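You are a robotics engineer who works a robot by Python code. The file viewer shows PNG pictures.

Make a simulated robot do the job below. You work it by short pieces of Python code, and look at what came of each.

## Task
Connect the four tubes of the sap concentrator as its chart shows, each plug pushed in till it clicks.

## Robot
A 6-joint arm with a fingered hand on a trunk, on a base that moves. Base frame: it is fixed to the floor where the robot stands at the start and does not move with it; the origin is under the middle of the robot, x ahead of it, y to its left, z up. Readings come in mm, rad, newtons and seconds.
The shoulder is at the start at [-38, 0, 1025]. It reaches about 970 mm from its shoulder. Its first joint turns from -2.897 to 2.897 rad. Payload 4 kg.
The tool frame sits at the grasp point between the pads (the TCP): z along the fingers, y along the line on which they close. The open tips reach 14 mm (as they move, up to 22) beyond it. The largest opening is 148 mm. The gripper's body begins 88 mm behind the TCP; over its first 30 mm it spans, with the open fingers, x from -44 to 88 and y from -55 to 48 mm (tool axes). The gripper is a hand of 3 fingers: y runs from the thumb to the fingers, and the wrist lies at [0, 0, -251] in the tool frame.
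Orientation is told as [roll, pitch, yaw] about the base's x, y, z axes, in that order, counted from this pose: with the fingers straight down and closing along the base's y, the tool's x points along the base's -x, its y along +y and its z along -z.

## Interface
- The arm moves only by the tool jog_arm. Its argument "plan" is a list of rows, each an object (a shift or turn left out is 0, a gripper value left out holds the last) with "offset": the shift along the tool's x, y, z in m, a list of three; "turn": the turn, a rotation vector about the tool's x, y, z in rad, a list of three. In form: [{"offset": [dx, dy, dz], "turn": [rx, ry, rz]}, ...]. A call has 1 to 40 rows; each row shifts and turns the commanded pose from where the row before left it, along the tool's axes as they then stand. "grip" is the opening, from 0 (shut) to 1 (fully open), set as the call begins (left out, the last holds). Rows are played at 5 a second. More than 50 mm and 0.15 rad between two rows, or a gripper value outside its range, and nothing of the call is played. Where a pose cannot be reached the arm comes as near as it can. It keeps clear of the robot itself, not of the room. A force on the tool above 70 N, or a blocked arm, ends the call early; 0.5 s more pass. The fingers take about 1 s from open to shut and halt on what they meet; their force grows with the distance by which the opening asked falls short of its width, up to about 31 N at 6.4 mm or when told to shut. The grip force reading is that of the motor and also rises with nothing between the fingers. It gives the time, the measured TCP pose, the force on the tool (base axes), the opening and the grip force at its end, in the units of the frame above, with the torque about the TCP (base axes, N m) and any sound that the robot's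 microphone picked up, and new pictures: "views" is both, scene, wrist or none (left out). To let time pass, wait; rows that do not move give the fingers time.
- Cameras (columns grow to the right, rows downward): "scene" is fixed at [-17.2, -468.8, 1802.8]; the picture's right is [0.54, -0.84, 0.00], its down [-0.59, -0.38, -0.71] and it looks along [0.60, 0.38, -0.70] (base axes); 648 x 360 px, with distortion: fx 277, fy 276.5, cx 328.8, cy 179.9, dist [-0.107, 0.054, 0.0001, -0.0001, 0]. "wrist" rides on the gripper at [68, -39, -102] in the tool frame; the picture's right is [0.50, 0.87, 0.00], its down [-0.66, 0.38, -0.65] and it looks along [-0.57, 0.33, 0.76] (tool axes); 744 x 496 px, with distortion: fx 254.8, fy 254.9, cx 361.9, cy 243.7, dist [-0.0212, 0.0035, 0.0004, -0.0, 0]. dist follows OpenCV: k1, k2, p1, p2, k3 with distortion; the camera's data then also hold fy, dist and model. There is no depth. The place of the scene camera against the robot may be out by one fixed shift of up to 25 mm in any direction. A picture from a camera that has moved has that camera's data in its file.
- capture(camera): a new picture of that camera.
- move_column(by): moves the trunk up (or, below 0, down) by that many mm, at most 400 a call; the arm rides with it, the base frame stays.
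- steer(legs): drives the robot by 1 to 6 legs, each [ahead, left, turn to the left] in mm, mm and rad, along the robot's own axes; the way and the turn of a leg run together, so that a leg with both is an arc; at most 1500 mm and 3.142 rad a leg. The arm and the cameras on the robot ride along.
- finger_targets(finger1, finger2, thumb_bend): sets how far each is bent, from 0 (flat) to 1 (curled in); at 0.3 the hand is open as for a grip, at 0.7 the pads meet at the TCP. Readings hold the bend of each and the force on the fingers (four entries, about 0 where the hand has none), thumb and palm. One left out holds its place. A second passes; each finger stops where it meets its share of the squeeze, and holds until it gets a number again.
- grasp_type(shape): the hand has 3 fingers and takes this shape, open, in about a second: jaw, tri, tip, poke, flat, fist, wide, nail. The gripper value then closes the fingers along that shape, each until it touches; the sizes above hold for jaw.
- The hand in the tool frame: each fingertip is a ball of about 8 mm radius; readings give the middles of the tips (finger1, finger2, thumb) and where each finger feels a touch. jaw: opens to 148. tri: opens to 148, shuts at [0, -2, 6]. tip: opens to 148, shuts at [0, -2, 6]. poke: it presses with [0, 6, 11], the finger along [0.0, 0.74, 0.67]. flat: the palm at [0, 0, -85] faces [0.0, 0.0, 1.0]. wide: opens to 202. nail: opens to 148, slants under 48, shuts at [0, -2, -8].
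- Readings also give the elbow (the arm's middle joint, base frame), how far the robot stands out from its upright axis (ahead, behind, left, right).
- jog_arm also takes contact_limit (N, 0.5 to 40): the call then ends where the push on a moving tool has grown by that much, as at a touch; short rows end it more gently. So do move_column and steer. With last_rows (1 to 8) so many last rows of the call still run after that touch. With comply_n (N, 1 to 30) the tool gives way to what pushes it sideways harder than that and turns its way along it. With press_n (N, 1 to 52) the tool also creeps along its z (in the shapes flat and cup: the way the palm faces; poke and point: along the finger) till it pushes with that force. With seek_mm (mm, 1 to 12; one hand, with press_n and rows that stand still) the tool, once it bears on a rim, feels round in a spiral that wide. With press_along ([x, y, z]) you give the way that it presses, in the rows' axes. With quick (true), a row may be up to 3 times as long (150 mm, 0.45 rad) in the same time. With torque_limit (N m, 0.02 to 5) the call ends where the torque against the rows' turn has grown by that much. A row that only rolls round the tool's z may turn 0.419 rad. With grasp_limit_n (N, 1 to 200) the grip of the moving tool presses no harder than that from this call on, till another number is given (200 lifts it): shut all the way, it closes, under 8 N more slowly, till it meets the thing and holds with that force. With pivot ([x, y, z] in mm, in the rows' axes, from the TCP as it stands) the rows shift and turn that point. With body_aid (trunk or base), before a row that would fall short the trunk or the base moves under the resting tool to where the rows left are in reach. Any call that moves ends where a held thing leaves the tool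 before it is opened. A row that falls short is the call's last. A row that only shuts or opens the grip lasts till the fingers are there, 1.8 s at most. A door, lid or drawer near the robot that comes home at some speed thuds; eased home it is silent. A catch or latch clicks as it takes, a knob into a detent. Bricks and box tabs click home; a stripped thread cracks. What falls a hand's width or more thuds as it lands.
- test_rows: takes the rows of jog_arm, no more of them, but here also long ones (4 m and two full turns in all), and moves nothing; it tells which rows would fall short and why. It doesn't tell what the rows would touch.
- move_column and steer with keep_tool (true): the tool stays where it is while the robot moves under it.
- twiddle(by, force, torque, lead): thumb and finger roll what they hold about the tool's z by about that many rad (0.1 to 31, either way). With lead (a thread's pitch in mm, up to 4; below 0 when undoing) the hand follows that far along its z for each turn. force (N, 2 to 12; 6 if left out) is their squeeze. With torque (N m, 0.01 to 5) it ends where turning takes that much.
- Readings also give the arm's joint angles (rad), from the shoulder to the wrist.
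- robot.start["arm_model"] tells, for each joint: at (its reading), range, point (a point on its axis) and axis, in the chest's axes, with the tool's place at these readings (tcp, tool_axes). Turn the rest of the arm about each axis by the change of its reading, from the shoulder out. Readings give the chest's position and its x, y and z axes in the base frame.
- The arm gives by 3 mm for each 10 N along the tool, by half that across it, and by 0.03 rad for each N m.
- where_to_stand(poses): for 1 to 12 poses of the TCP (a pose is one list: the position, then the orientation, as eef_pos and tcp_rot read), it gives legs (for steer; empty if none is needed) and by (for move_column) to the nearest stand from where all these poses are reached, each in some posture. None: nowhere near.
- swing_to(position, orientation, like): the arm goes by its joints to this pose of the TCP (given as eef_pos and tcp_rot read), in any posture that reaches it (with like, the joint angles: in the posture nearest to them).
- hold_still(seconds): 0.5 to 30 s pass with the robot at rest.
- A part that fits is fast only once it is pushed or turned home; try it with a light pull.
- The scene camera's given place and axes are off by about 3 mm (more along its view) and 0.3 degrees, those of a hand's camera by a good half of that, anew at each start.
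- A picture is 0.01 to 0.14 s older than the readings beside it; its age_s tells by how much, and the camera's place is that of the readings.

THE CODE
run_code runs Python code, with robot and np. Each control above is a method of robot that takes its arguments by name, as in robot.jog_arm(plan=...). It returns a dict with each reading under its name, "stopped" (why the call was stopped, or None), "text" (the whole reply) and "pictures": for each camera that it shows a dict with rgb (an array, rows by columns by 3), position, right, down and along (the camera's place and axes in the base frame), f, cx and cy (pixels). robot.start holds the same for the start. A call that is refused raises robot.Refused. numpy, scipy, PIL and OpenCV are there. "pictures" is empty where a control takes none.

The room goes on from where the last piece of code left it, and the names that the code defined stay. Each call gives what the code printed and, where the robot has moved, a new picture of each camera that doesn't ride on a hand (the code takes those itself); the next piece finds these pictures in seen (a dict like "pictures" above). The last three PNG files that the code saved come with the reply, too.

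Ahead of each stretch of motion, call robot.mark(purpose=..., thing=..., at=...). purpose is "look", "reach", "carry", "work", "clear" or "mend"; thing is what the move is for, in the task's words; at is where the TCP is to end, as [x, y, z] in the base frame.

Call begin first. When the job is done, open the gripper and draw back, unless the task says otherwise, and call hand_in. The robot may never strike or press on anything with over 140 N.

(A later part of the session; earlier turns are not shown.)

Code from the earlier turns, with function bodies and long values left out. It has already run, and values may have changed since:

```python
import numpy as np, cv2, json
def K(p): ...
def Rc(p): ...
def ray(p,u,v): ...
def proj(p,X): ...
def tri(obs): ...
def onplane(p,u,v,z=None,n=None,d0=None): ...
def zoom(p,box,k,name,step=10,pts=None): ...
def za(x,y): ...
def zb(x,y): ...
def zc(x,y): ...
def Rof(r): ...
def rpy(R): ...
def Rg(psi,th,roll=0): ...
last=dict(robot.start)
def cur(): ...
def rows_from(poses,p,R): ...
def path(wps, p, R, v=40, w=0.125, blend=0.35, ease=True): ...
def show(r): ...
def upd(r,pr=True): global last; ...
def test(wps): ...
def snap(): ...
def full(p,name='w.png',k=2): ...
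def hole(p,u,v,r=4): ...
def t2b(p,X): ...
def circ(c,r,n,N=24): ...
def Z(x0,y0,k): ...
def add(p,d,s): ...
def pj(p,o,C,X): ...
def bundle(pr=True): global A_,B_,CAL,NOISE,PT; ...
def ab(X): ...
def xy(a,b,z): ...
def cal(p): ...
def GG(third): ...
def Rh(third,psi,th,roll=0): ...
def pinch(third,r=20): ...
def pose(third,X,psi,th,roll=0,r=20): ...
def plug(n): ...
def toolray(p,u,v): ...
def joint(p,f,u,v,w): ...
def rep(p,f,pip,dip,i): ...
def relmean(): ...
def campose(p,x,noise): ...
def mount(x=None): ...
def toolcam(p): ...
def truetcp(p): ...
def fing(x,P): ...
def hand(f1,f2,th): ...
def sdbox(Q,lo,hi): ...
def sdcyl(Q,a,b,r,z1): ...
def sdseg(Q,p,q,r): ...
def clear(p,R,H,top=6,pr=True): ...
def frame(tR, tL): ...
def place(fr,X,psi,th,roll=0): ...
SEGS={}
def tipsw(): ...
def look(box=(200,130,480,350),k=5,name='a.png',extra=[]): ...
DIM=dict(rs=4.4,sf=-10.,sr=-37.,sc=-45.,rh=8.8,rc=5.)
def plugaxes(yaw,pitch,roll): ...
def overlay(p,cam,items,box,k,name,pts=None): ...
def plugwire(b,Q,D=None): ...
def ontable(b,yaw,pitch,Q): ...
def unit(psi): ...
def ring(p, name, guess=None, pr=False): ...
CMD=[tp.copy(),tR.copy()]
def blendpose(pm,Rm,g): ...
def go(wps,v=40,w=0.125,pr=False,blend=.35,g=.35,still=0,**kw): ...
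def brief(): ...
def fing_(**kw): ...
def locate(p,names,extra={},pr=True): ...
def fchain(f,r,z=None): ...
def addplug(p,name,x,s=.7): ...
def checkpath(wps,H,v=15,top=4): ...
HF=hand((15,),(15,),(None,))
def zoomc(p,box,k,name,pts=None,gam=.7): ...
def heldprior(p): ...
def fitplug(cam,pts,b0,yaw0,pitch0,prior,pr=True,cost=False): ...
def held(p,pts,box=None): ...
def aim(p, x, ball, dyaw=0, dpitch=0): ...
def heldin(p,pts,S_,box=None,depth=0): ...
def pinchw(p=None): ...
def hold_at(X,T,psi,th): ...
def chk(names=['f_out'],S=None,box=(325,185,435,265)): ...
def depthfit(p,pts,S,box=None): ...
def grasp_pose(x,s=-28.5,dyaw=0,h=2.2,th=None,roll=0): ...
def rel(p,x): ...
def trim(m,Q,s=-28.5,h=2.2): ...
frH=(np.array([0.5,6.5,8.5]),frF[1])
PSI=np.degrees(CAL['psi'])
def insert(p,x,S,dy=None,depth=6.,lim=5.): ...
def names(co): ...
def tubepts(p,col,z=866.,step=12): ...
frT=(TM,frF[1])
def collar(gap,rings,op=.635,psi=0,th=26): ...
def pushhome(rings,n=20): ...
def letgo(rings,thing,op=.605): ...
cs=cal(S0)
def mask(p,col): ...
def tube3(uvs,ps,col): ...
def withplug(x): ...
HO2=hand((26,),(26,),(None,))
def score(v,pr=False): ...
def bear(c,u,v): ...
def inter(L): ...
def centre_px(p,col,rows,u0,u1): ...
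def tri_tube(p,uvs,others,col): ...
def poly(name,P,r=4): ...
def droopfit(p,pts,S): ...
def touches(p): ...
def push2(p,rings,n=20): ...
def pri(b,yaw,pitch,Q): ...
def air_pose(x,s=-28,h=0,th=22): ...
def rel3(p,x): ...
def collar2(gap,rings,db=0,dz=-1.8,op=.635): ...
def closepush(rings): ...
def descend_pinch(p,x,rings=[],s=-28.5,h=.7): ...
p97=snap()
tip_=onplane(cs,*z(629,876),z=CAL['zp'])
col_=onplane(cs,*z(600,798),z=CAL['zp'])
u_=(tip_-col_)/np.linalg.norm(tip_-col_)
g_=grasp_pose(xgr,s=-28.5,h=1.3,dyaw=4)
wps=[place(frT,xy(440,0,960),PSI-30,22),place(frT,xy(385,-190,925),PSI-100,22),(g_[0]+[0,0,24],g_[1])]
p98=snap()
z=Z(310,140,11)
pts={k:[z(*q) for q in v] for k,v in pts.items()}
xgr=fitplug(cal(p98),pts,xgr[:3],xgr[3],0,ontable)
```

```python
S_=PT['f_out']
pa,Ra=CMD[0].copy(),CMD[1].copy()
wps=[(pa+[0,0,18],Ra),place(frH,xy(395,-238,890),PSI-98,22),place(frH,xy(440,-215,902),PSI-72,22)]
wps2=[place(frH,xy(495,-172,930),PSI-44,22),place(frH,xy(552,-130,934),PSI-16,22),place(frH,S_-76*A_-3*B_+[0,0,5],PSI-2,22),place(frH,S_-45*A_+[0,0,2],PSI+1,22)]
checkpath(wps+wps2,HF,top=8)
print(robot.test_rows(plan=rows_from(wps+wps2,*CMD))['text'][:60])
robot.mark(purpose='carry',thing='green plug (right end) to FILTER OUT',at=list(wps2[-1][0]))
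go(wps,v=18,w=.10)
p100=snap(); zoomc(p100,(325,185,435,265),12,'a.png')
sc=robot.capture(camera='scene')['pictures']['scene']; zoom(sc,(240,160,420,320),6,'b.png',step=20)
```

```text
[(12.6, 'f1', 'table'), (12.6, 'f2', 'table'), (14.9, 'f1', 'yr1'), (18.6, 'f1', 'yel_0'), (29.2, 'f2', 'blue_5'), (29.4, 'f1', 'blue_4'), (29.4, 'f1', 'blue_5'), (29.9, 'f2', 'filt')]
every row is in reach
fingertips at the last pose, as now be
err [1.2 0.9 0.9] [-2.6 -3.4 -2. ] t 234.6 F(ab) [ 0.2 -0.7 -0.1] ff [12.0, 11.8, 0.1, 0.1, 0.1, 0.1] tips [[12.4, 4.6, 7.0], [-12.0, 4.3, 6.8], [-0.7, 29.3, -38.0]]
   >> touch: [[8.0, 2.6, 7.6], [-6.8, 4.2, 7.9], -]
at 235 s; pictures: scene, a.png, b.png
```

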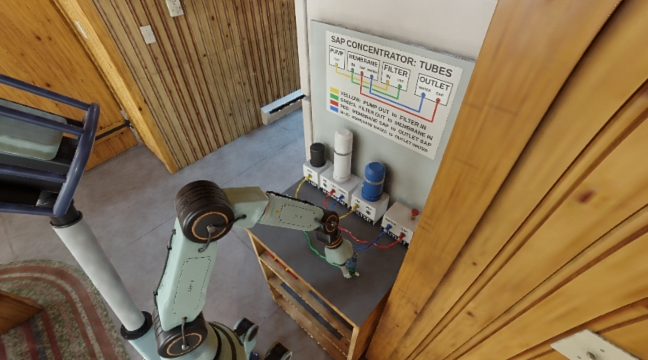

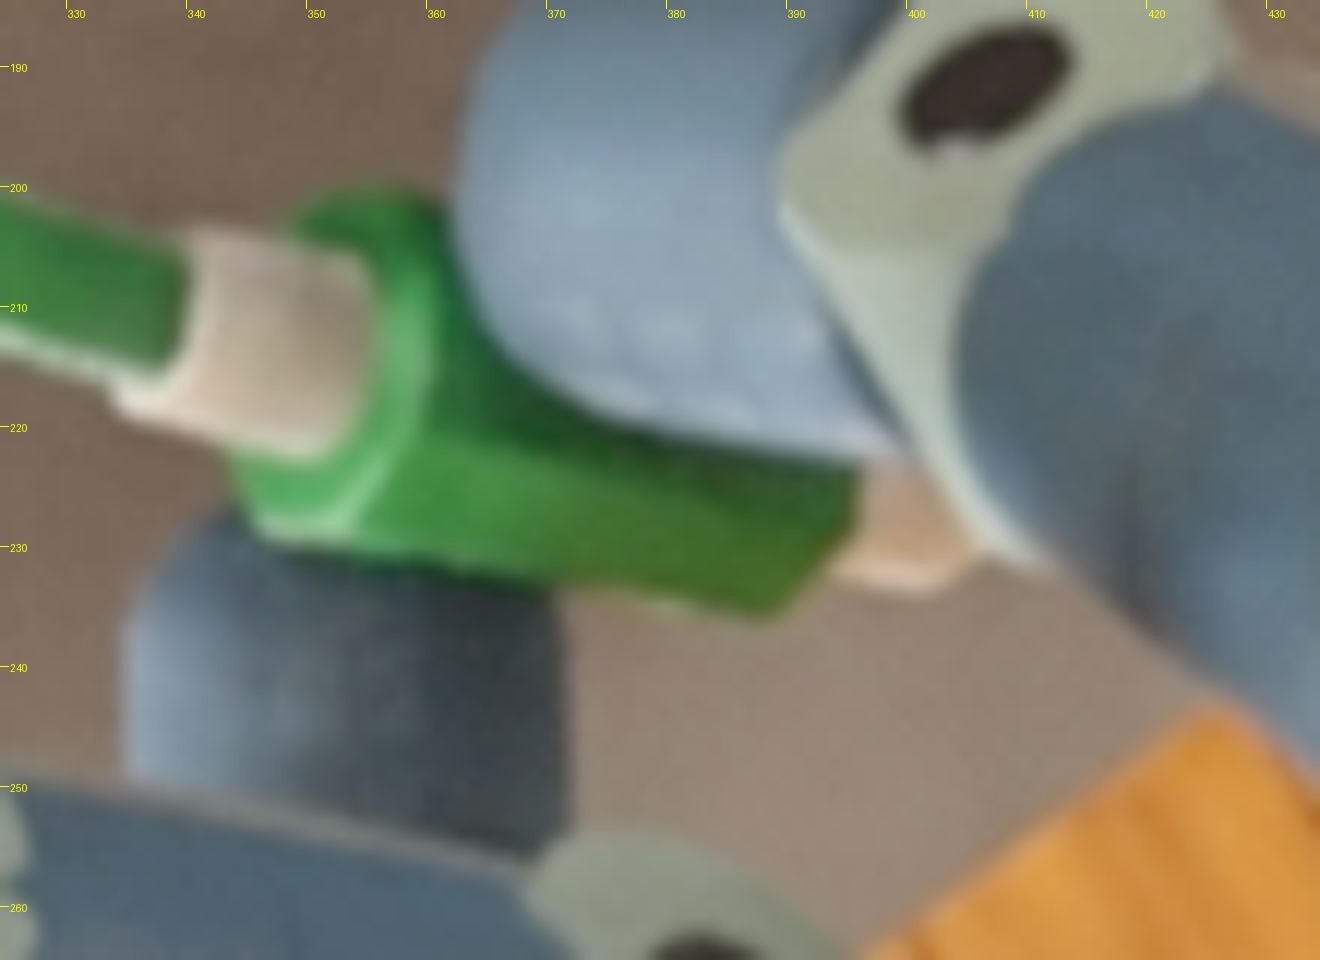

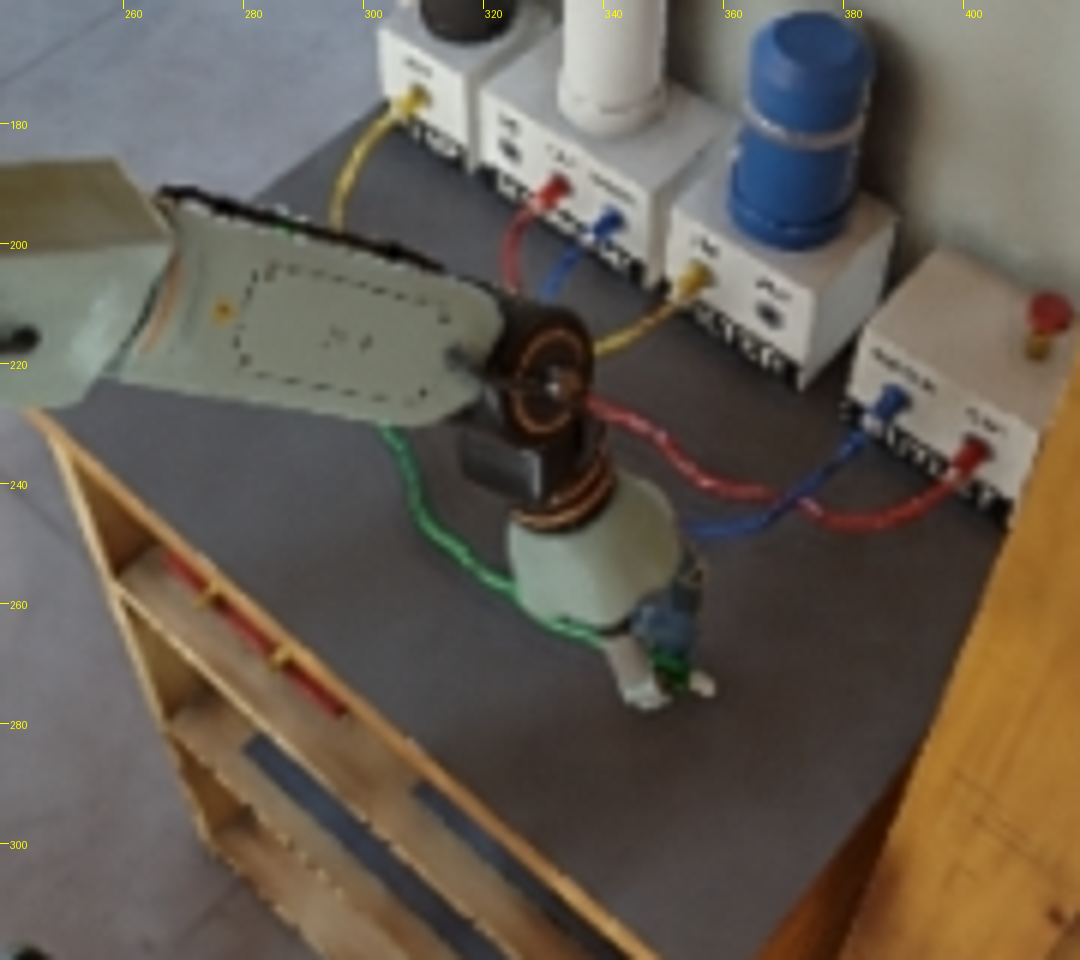

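```python
go(wps2,v=18,w=.09)
p101=snap(); full(p101)
for n in ('f_in','m_wat','f_out','o_wat'):
    try: ring(p101,n,pr=True)
    except Exception as e: print(n,'x')
sc=robot.capture(camera='scene')['pictures']['scene']; zoom(sc,(240,160,420,320),6,'b.png',step=20)
zoomc(p101,(325,185,435,265),12,'a.png',pts=proj(cal(p101),[S_]))
```

```text
err [-0.1  0.5 -2.2] [1.4 2.8 0.9] t 238.8 F(ab) [ 0.6  0.1 -1.6] ff [11.9, 11.6, 0.0, 0.0, 0.0, 0.0] tips [[12.4, 4.6, 7.0], [-12.0, 4.3, 6.8], [-0.7, 29.3, -38.0]]
   >> touch: [[8.3, 2.8, 8.9], [-6.8, 4.0, 8.4], -]
f_in n 45 r 12.15 rms 0.05 off [-0.  -0.8 -1.1]
m_wat n 10 r 12.0 rms 0.0 off [ 0.  -0.7 -0.9]
f_out n 20 r 12.1 rms 0.07 off [-0.  -1.2 -0.9]
o_wat n 3 r 11.96 rms 0.06 off [-0.  -6.  -1.8]
at 239 s; pictures: scene, w.png, b.png, a.png
```

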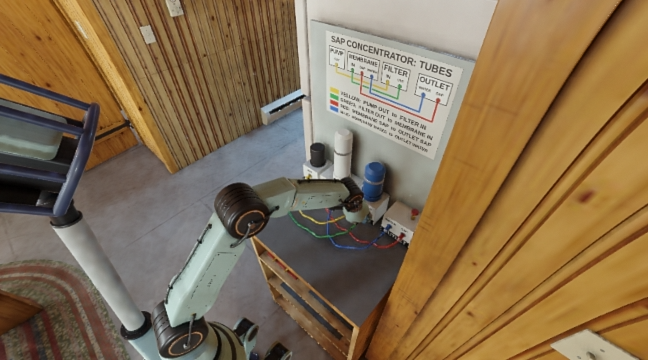

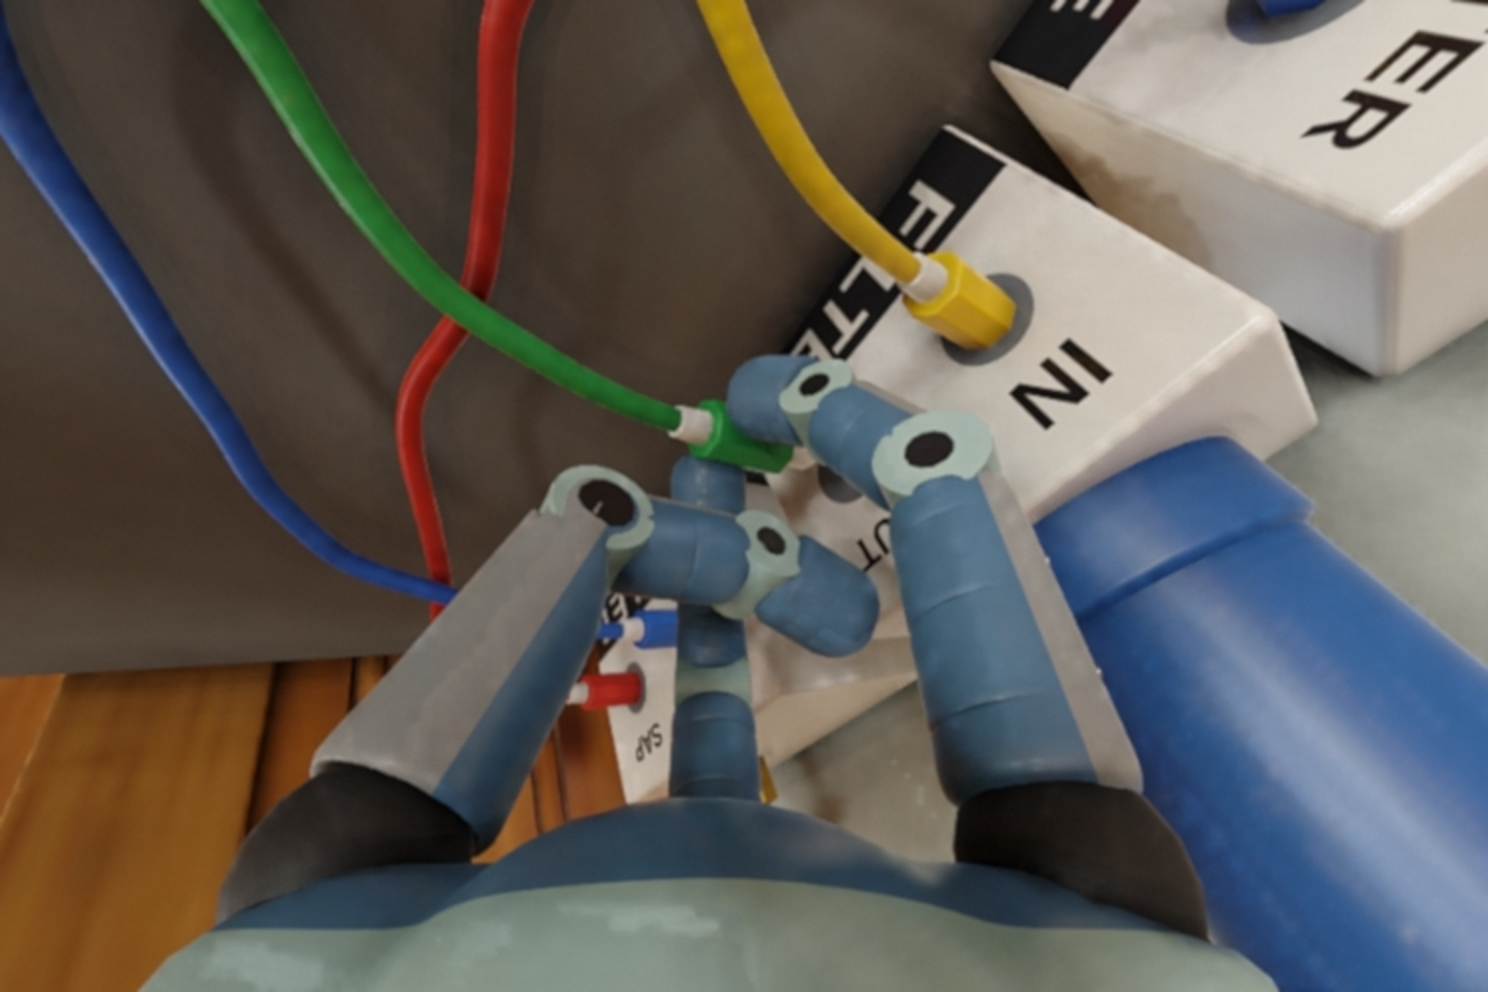

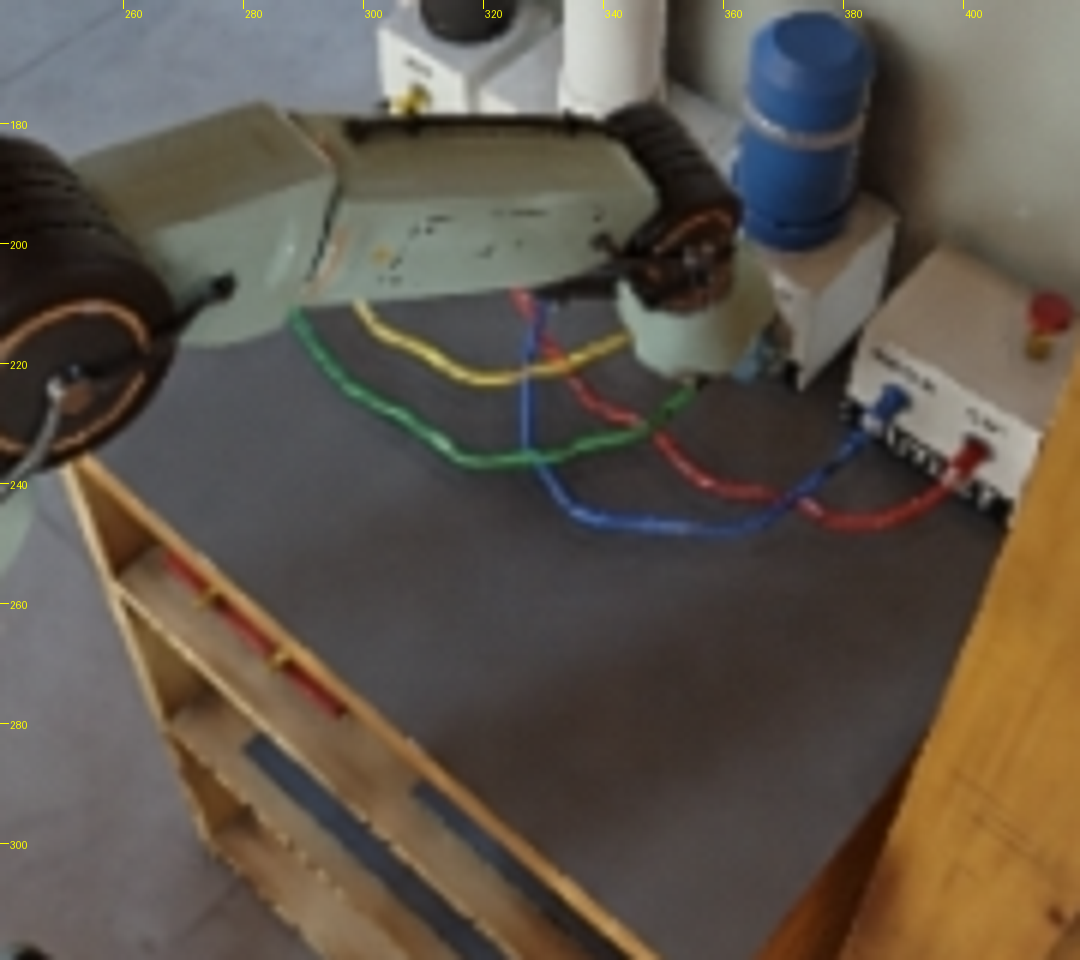

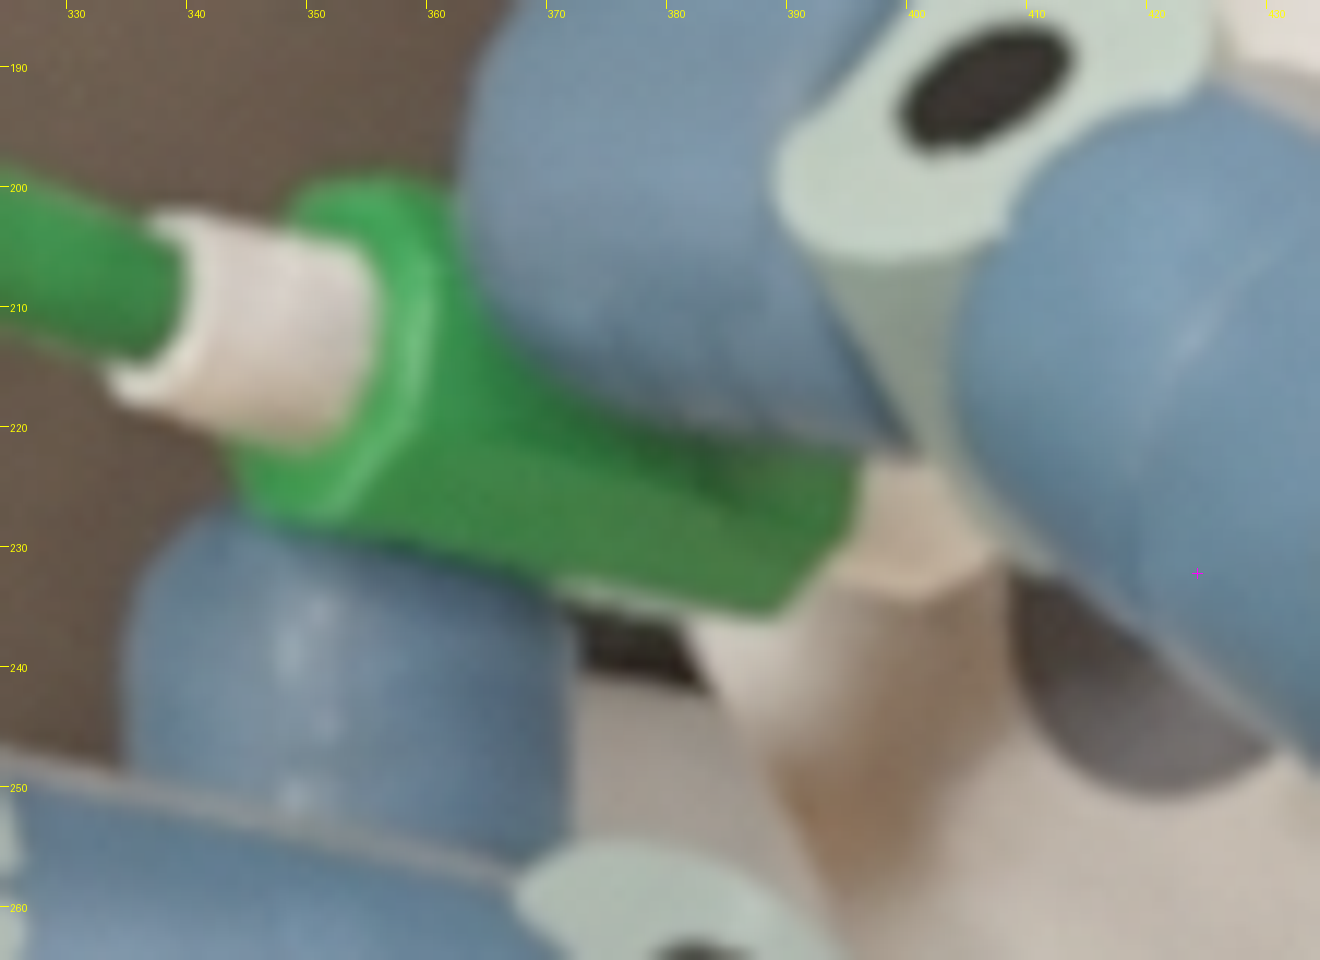

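```python
locate(p101,['f_in','f_out','m_wat'])
z=Z(325,185,12)
pts=dict(body=[(360,540),(740,620),(435,183)], col=[(230,218),(200,425)], colfront=[(380,320),(345,415)], colrear=[(188,290)], bodyfront=[(862,490),(828,568)], ball=[(915,600),(975,575)])
pts={k:[z(*q) for q in v] for k,v in pts.items()}
xh=held(p101,pts,(325,185,435,265))
print(ab(xh[:3]-S_))
```

```text
loc [0.3 0.7 0.7] [ 0.4 -0.6  0.7] res [-0.1  0.9  0.3 -0.6  0.1 -0.2]
fit [ 629.4 -219.3  920.4  -10.4    1.3] res [-0.2 -0.3  0.2 -0.5 -0.3  0.5  0.3 -0.5 -0.3 -0.2  0.3  0.1] prior [-0.4  1.6  0.1] sd [0.5 0.5 0.4 0.6 0.6]
ball [ 656.8 -113.2  920.4] yaw vs panel -1.0 pitch 1.3 tips in plug frame [[-27.2, 12.0, 2.9], [-26.7, -12.4, 2.9]]
[-19.8   0.3  -0.5]
at 239 s; pictures: b.png
```

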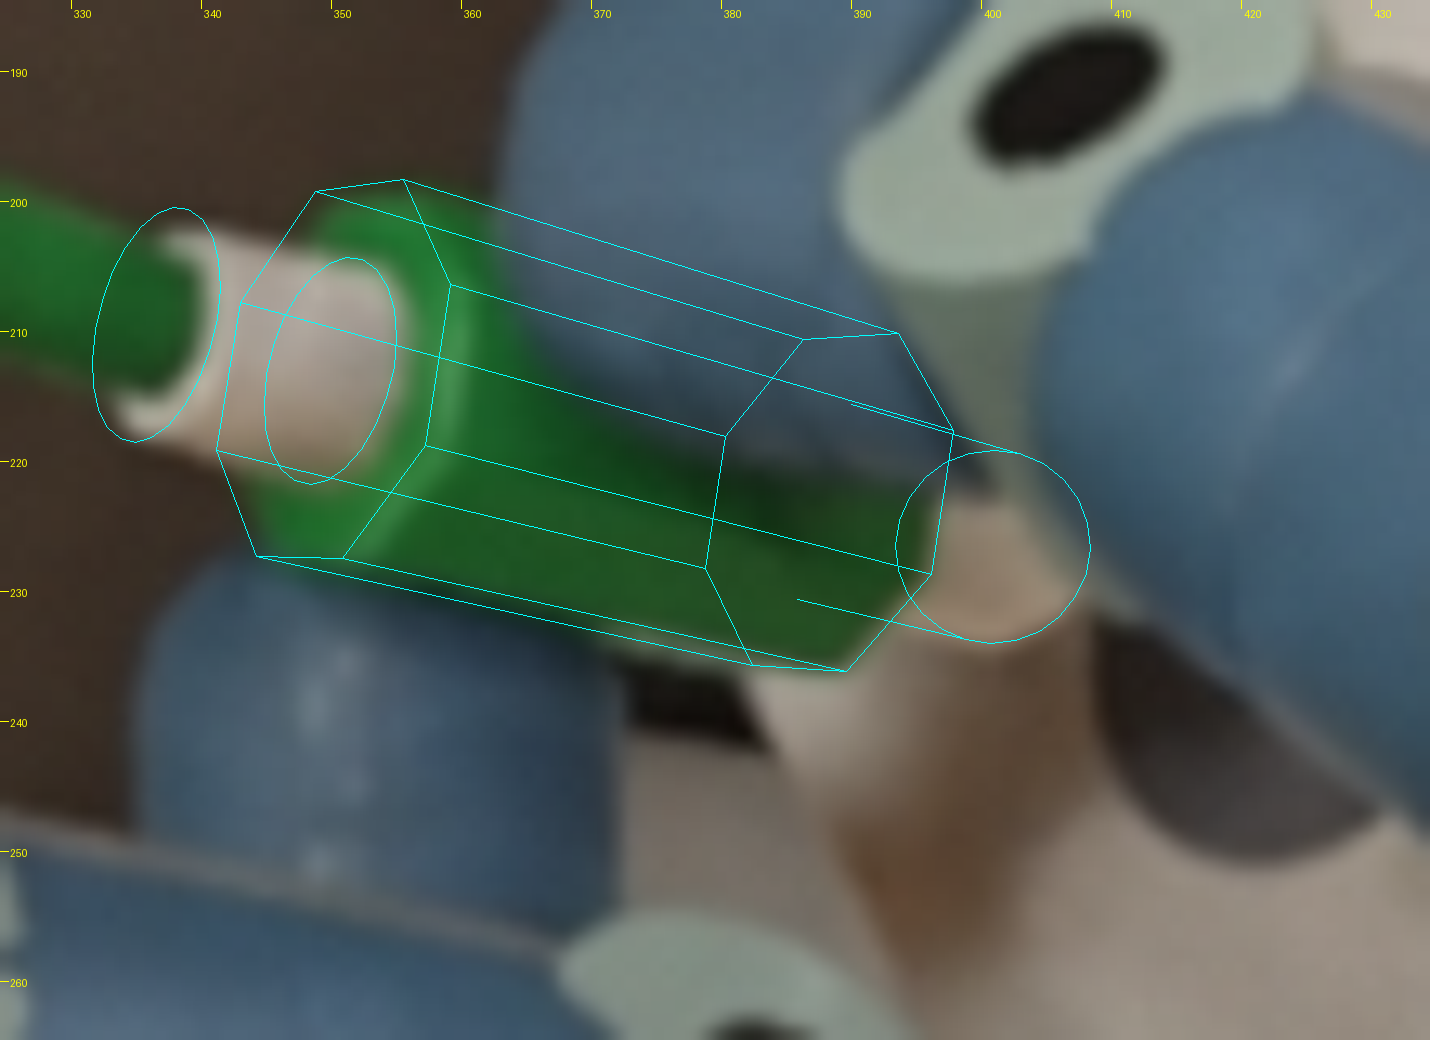

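```python
print(ab(truetcp(p101)[0]-CMD[0]))
robot.mark(purpose='work',thing='green plug into FILTER OUT',at=list(aim(p101,xh,S_+9*A_)[0]))
insert(p101,xh,S_-[0,0,.3],dy=0,depth=9,lim=7)
p102=chk(['f_in']); touches(p102)
```

```text
[ 0.7  0.7 -0.1]
err [-0.7 -1.3  0.4] [-4.8  2.9  1.6] t 241.1 F(ab) [-4.5  0.8  0.4] ff [11.8, 11.1, 0.1, 0.1, 0.0, 0.1] tips [[14.3, 1.5, 6.6], [-11.2, 2.1, 4.5], [0.6, 28.4, -37.6]]
   >> touch: [[9.1, -0.2, 7.7], [-6.2, -0.6, 7.2], -]
hand-cmd [ 0.2 -0.9  0.2] pinch-socket [-21.3  -0.2   1.8] moment [0.01, 0.0, 0.02]
tips  [[-21.6, 12.6, 2.1], [-21.2, -12.9, 4.3]] touch [[-22.7, 7.4, 0.5], [-22.9, -8.0, 0.8]]
at 241 s; pictures: scene, a.png
```

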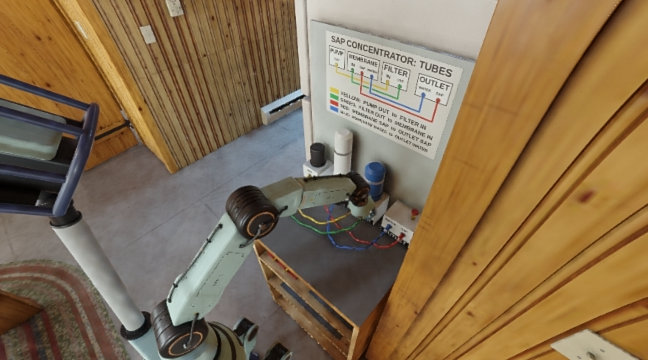

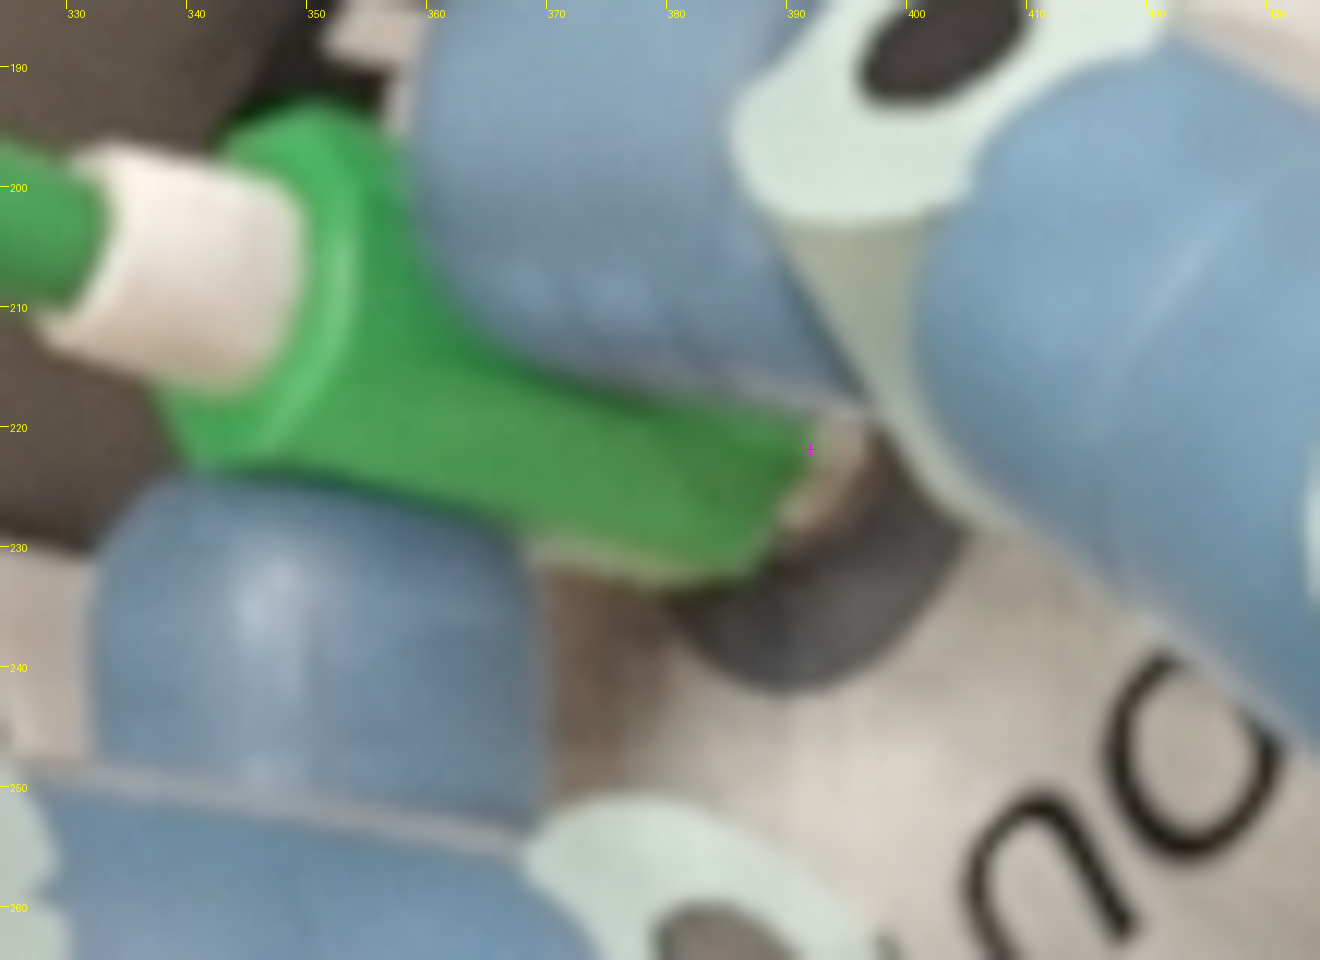

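```python
z=Z(325,185,12)
pts=dict(body=[(300,480),(680,590),(365,118)], col=[(160,153),(110,368)], colfront=[(303,260),(268,360)], colrear=[(112,230)], bodyfront=[(815,445),(775,530)])
pts={k:[z(*q) for q in v] for k,v in pts.items()}
xd=depthfit(p102,pts,S_); gap=-(xd[:3]-S_)@A_-DIM['sf']
if gap<6.7: p103=collar2(gap,['f_in'],db=1.0)
```

```text
fit [ 653.  -223.6  920.8  -10.5    0.8] res [-0.6  0.2  0.3 -0.5 -0.   0.3  0.2 -0.3 -0.1 -0.1] prior [ 0.1 -0.3 -0.5  0.4] sd [0.5 0.3 0.3 0.7 1. ]
ball-socket [ 4.2 -0.  -0. ] yaw -1.0766391818307142 pitch 0.7628880982721801 gap body-face 6.336805137111437
t 242.4 F(ab) [-0.8 -0.1 -0.1] ff [0.1, 0.0, 0.0, 0.1, 0.0, 0.0] tips [[18.7, 9.6, 5.7], [-18.2, 11.0, 5.6], [-0.3, 29.4, -39.2]]
   bend [0.63, 0.63, 1.0]
err [-0.2 -1.7  1. ] [-6.1 -0.2 -0.6] t 243.7 F(ab) [ 0.2 -0.1  0.4] ff [0.0, 0.0, 0.1, 0.1, 0.0, 0.0] tips [[18.7, 9.6, 5.7], [-17.7, 10.8, 6.3], [-0.3, 29.4, -39.2]]
hand-cmd [ 0.4 -1.5  1.4] pinch-socket [-36.9  -0.   -0. ] moment [0.02, 0.0, -0.01]
at 244 s; pictures: scene, a.png
```

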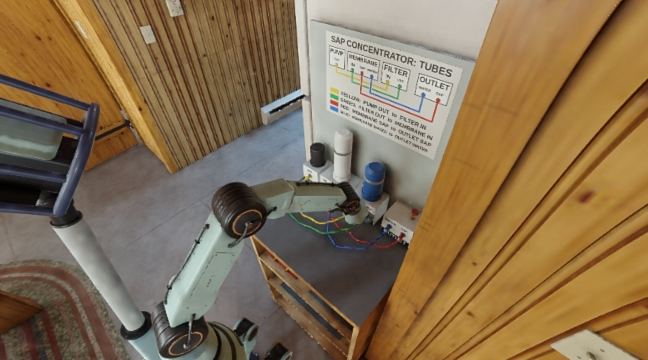

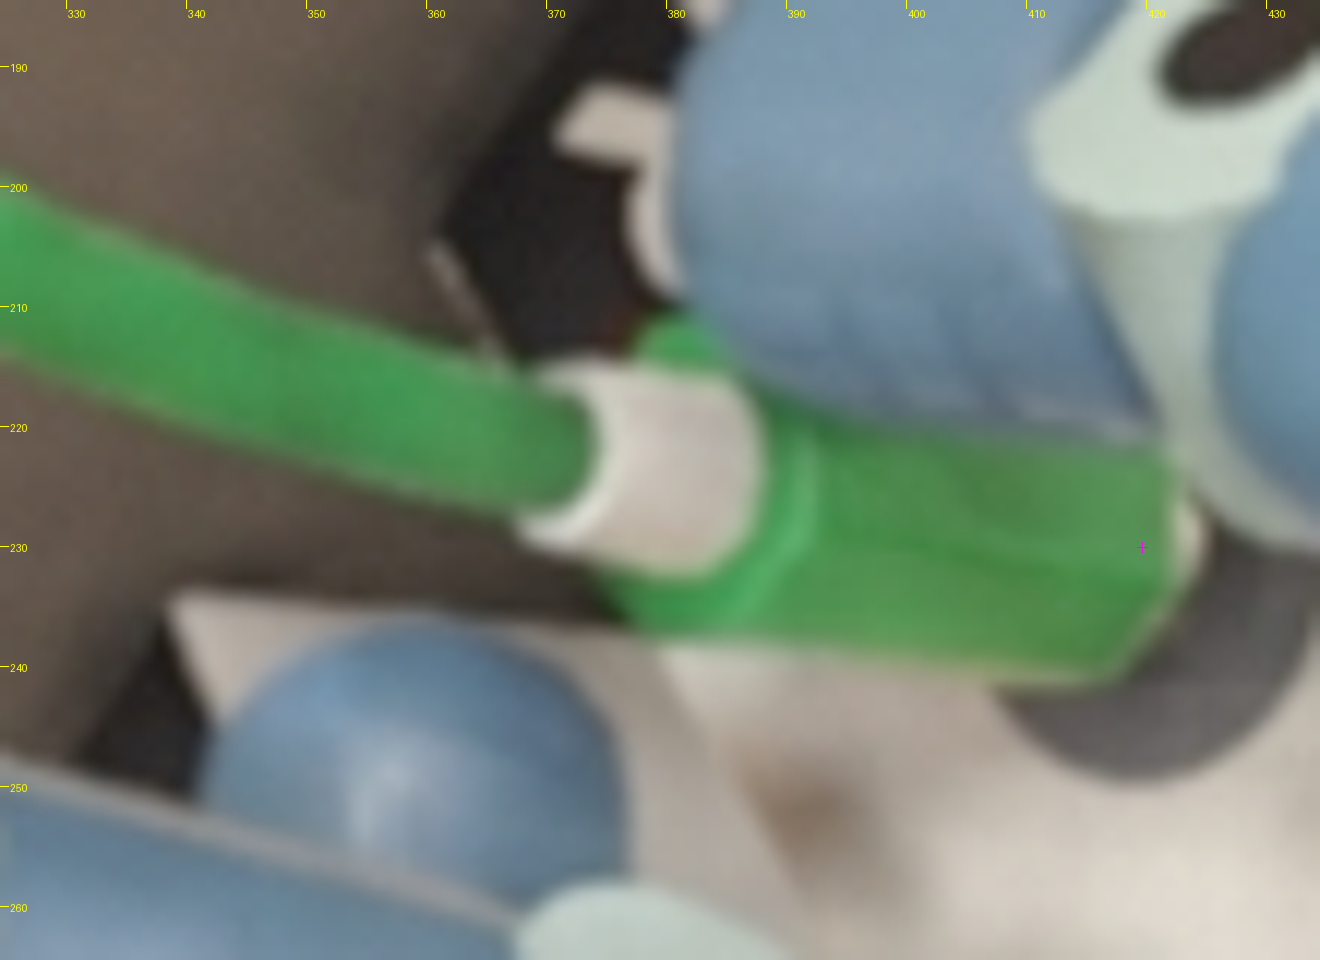

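```python
p104=closepush(['f_in'])
```

```text
t 244.9 F(ab) [0.8 0.4 0.2] ff [4.8, 4.5, 0.0, 0.0, 0.0, 0.0] tips [[9.7, 4.3, 5.9], [-10.5, 4.9, 6.8], [0.0, 28.7, -40.1]]
   >> touch: [[4.5, 5.2, 7.6], [-4.4, 5.2, 7.4], -]
   bend [0.68, 0.68, 1.0]
hand-cmd [ 2.3 -1.5  0.8] pinch-socket [-39.9  -0.9  -3.4] moment [0.0, 0.01, 0.03]
tips  [[-40.5, 9.2, -1.9], [-39.6, -11.0, -2.3]] touch [[-39.0, 4.0, -3.0], [-39.1, -4.9, -2.8]]
sep 20.228939665736313 dz 1.1500000000000004
err [-6.8 -2.   0.7] [4.6 9.2 0.4] t 246.9 F(ab) [-20.1  -1.   -2.1] ff [10.3, 11.0, 0.1, 0.0, 0.0, 0.1] tips [[9.0, 5.3, 6.1], [-11.7, 3.6, 5.9], [0.0, 28.7, -40.1]]
   >> touch: [[7.6, 8.2, 6.7], [-8.0, 8.9, 8.4], -]
   >> heard: snap
hand-cmd [-6.3 -1.2  0.3] pinch-socket [-28.8  -0.8  -1.9] moment [0.0, 0.08, -0.03]
tips  [[-28.1, 9.5, -0.3], [-29.8, -11.2, -0.9]] touch [[-25.3, 8.1, 0.4], [-23.9, -7.5, -0.8]]
at 247 s; pictures: scene, a.png
```

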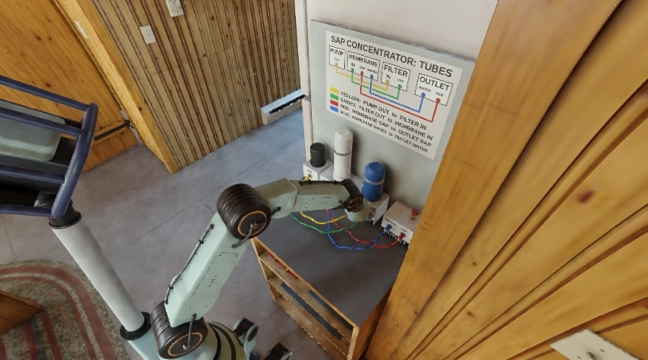

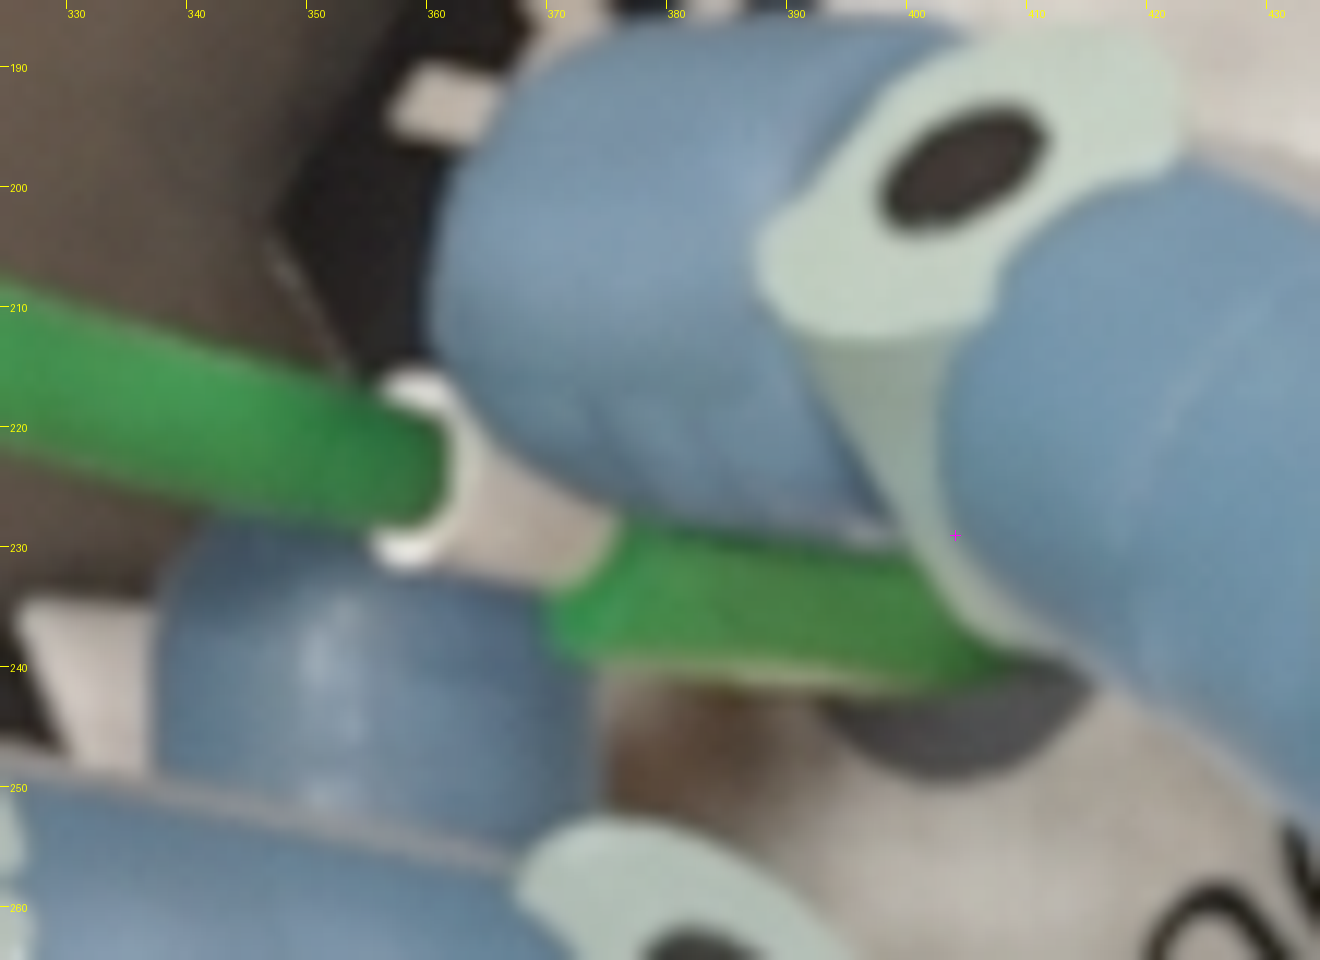

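```python
p105=letgo(['f_in'],'green plug (right end)')
sc=robot.capture(camera='scene')['pictures']['scene']; zoom(sc,(260,170,380,260),8,'b.png',step=20)
```

```text
err [ 1.8 -1.4  1. ] [ 1.3 -4.5  1.4] t 248.1 F(ab) [ 6.  -1.   1.1] ff [0.0, 0.0, 0.1, 0.1, 0.0, 0.1] tips [[9.8, -3.2, 4.8], [-10.2, -0.8, 6.1], [0.0, 28.7, -40.1]]
t 249.2 F(ab) [ 0.8 -0.1  0.1] ff [0.1, 0.1, 0.0, 0.0, 0.1, 0.0] tips [[23.1, 12.7, 5.4], [-23.0, 13.3, 5.9], [0.0, 27.8, -38.9]]
   bend [0.6, 0.6, 1.0]
hand-cmd [ 0.3 -0.9  0.2] pinch-socket [-30.6   0.9   2.2] moment [-0.04, -0.02, 0.01]
at 249 s; pictures: scene, a.png, b.png
```

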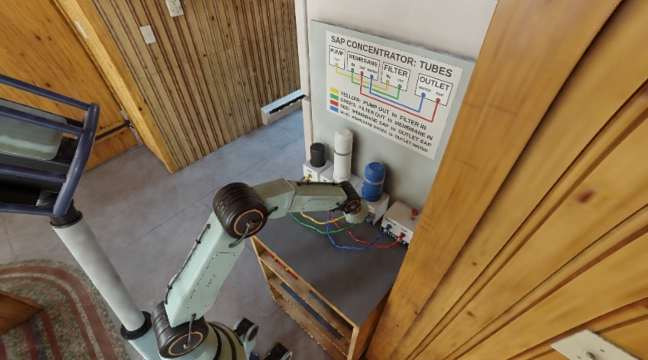

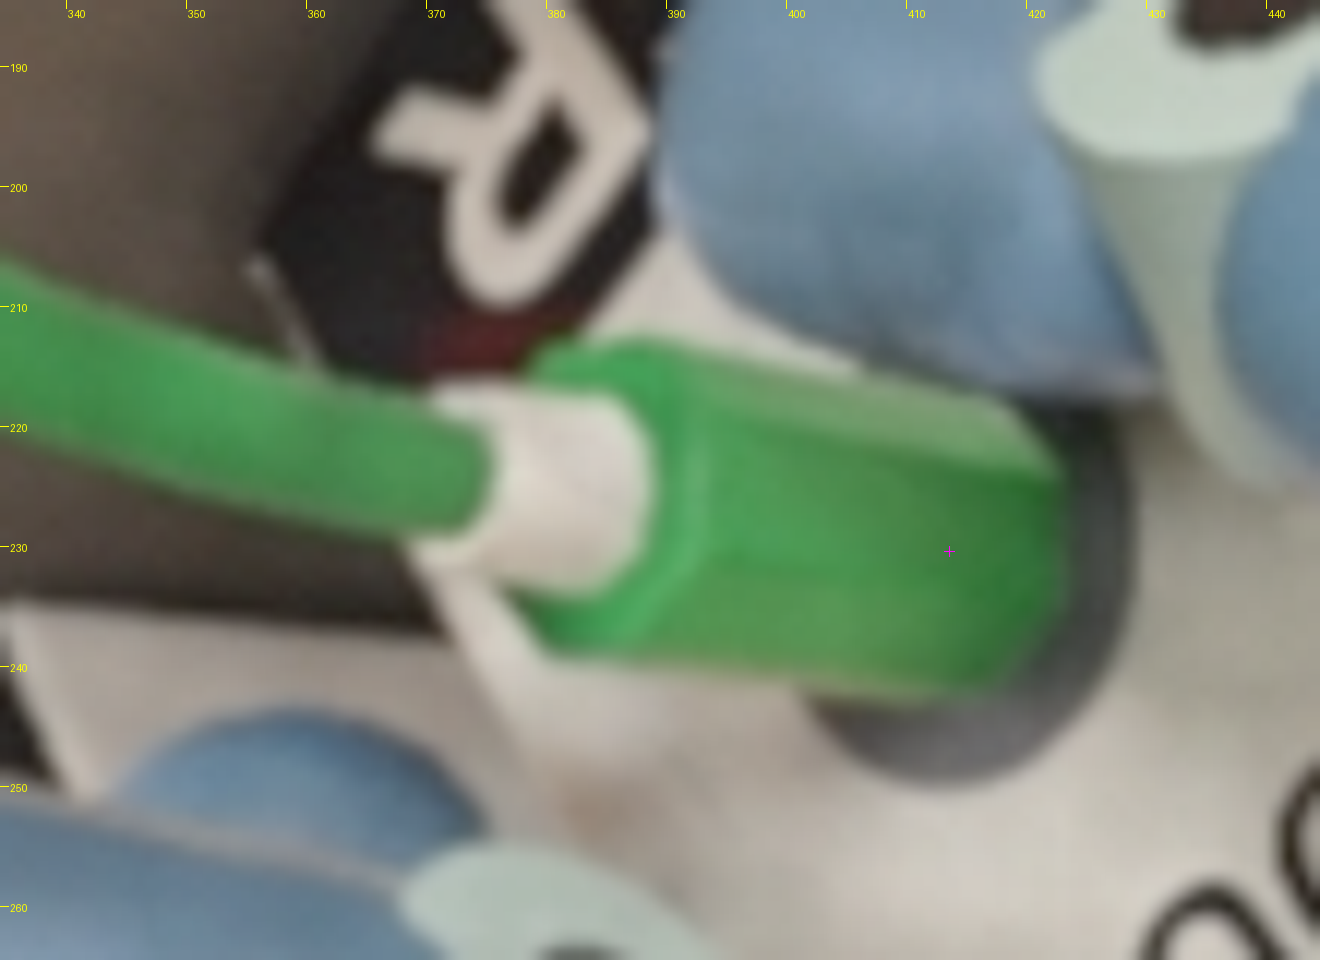

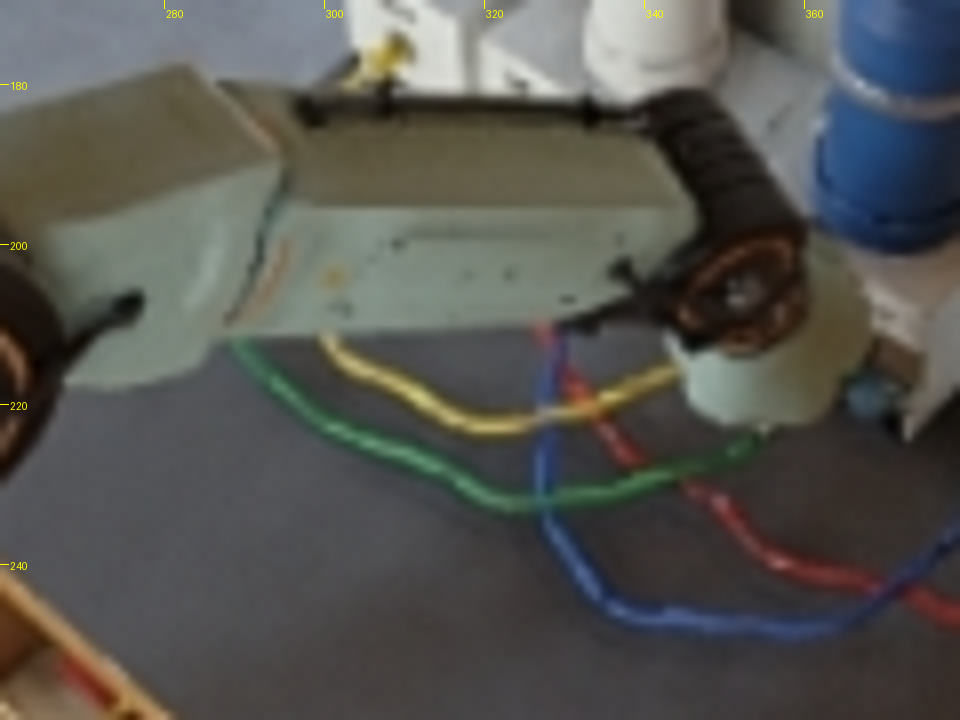

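```python
z=Z(260,170,8)
for q in [(238,347),(280,387),(330,425),(410,455)]: print(ab(onplane(cs,*z(*q),z=867)),end=' ')
SEGS['gr1']=(np.array([676,-113.3,921.]),np.array([632,-113.3,921.]),8)
poly('grn',[(632,-113.3,921),(590,-108,917),(540,-80,902),(495,-30,885),(480,40,870)],4.5)
pa,Ra=CMD[0].copy(),CMD[1].copy()
wps=[(pa-8*A_+[0,0,16],Ra),place(frT,xy(612,-98,965),PSI+5,25),place(frT,xy(530,100,960),PSI+55,23),place(frT,xy(503,220,925),PSI+78,22)]
checkpath(wps,HO2,top=6)
print(robot.test_rows(plan=rows_from(wps,*CMD))['text'][:60])
robot.mark(purpose='reach',thing='green plug (left end)',at=list(place(frT,xy(505,230,871),PSI+78,22)[0]))
go(wps,v=32,w=.13)
p106=snap(); full(p106)
```

```text
[491.4 154.3 867. ] [487.8 118.2 867. ] [487.9  81.1 867. ] [501.7  37.1 867. ] [(8.8, 'f2', 'gr1'), (11.4, 'f1', 'gr1'), (13.2, 'f2', 'grn_0'), (15.8, 'f1', 'grn_0'), (15.9, 'f1', 'yr1'), (20.4, 'f1', 'yel_0')]
every row is in reach
fingertips at the last pose, as now be
err [ 1.7 -0.5 -0.2] [-1.6 -1.5 -1. ] t 252.5 F(ab) [ 0.  -0.8  0. ] ff [0.0, 0.0, 0.0, 0.0, 0.0, 0.1] tips [[23.1, 12.7, 5.4], [-23.0, 13.3, 5.9], [0.9, 27.8, -37.6]]
at 252 s; pictures: scene, w.png
```

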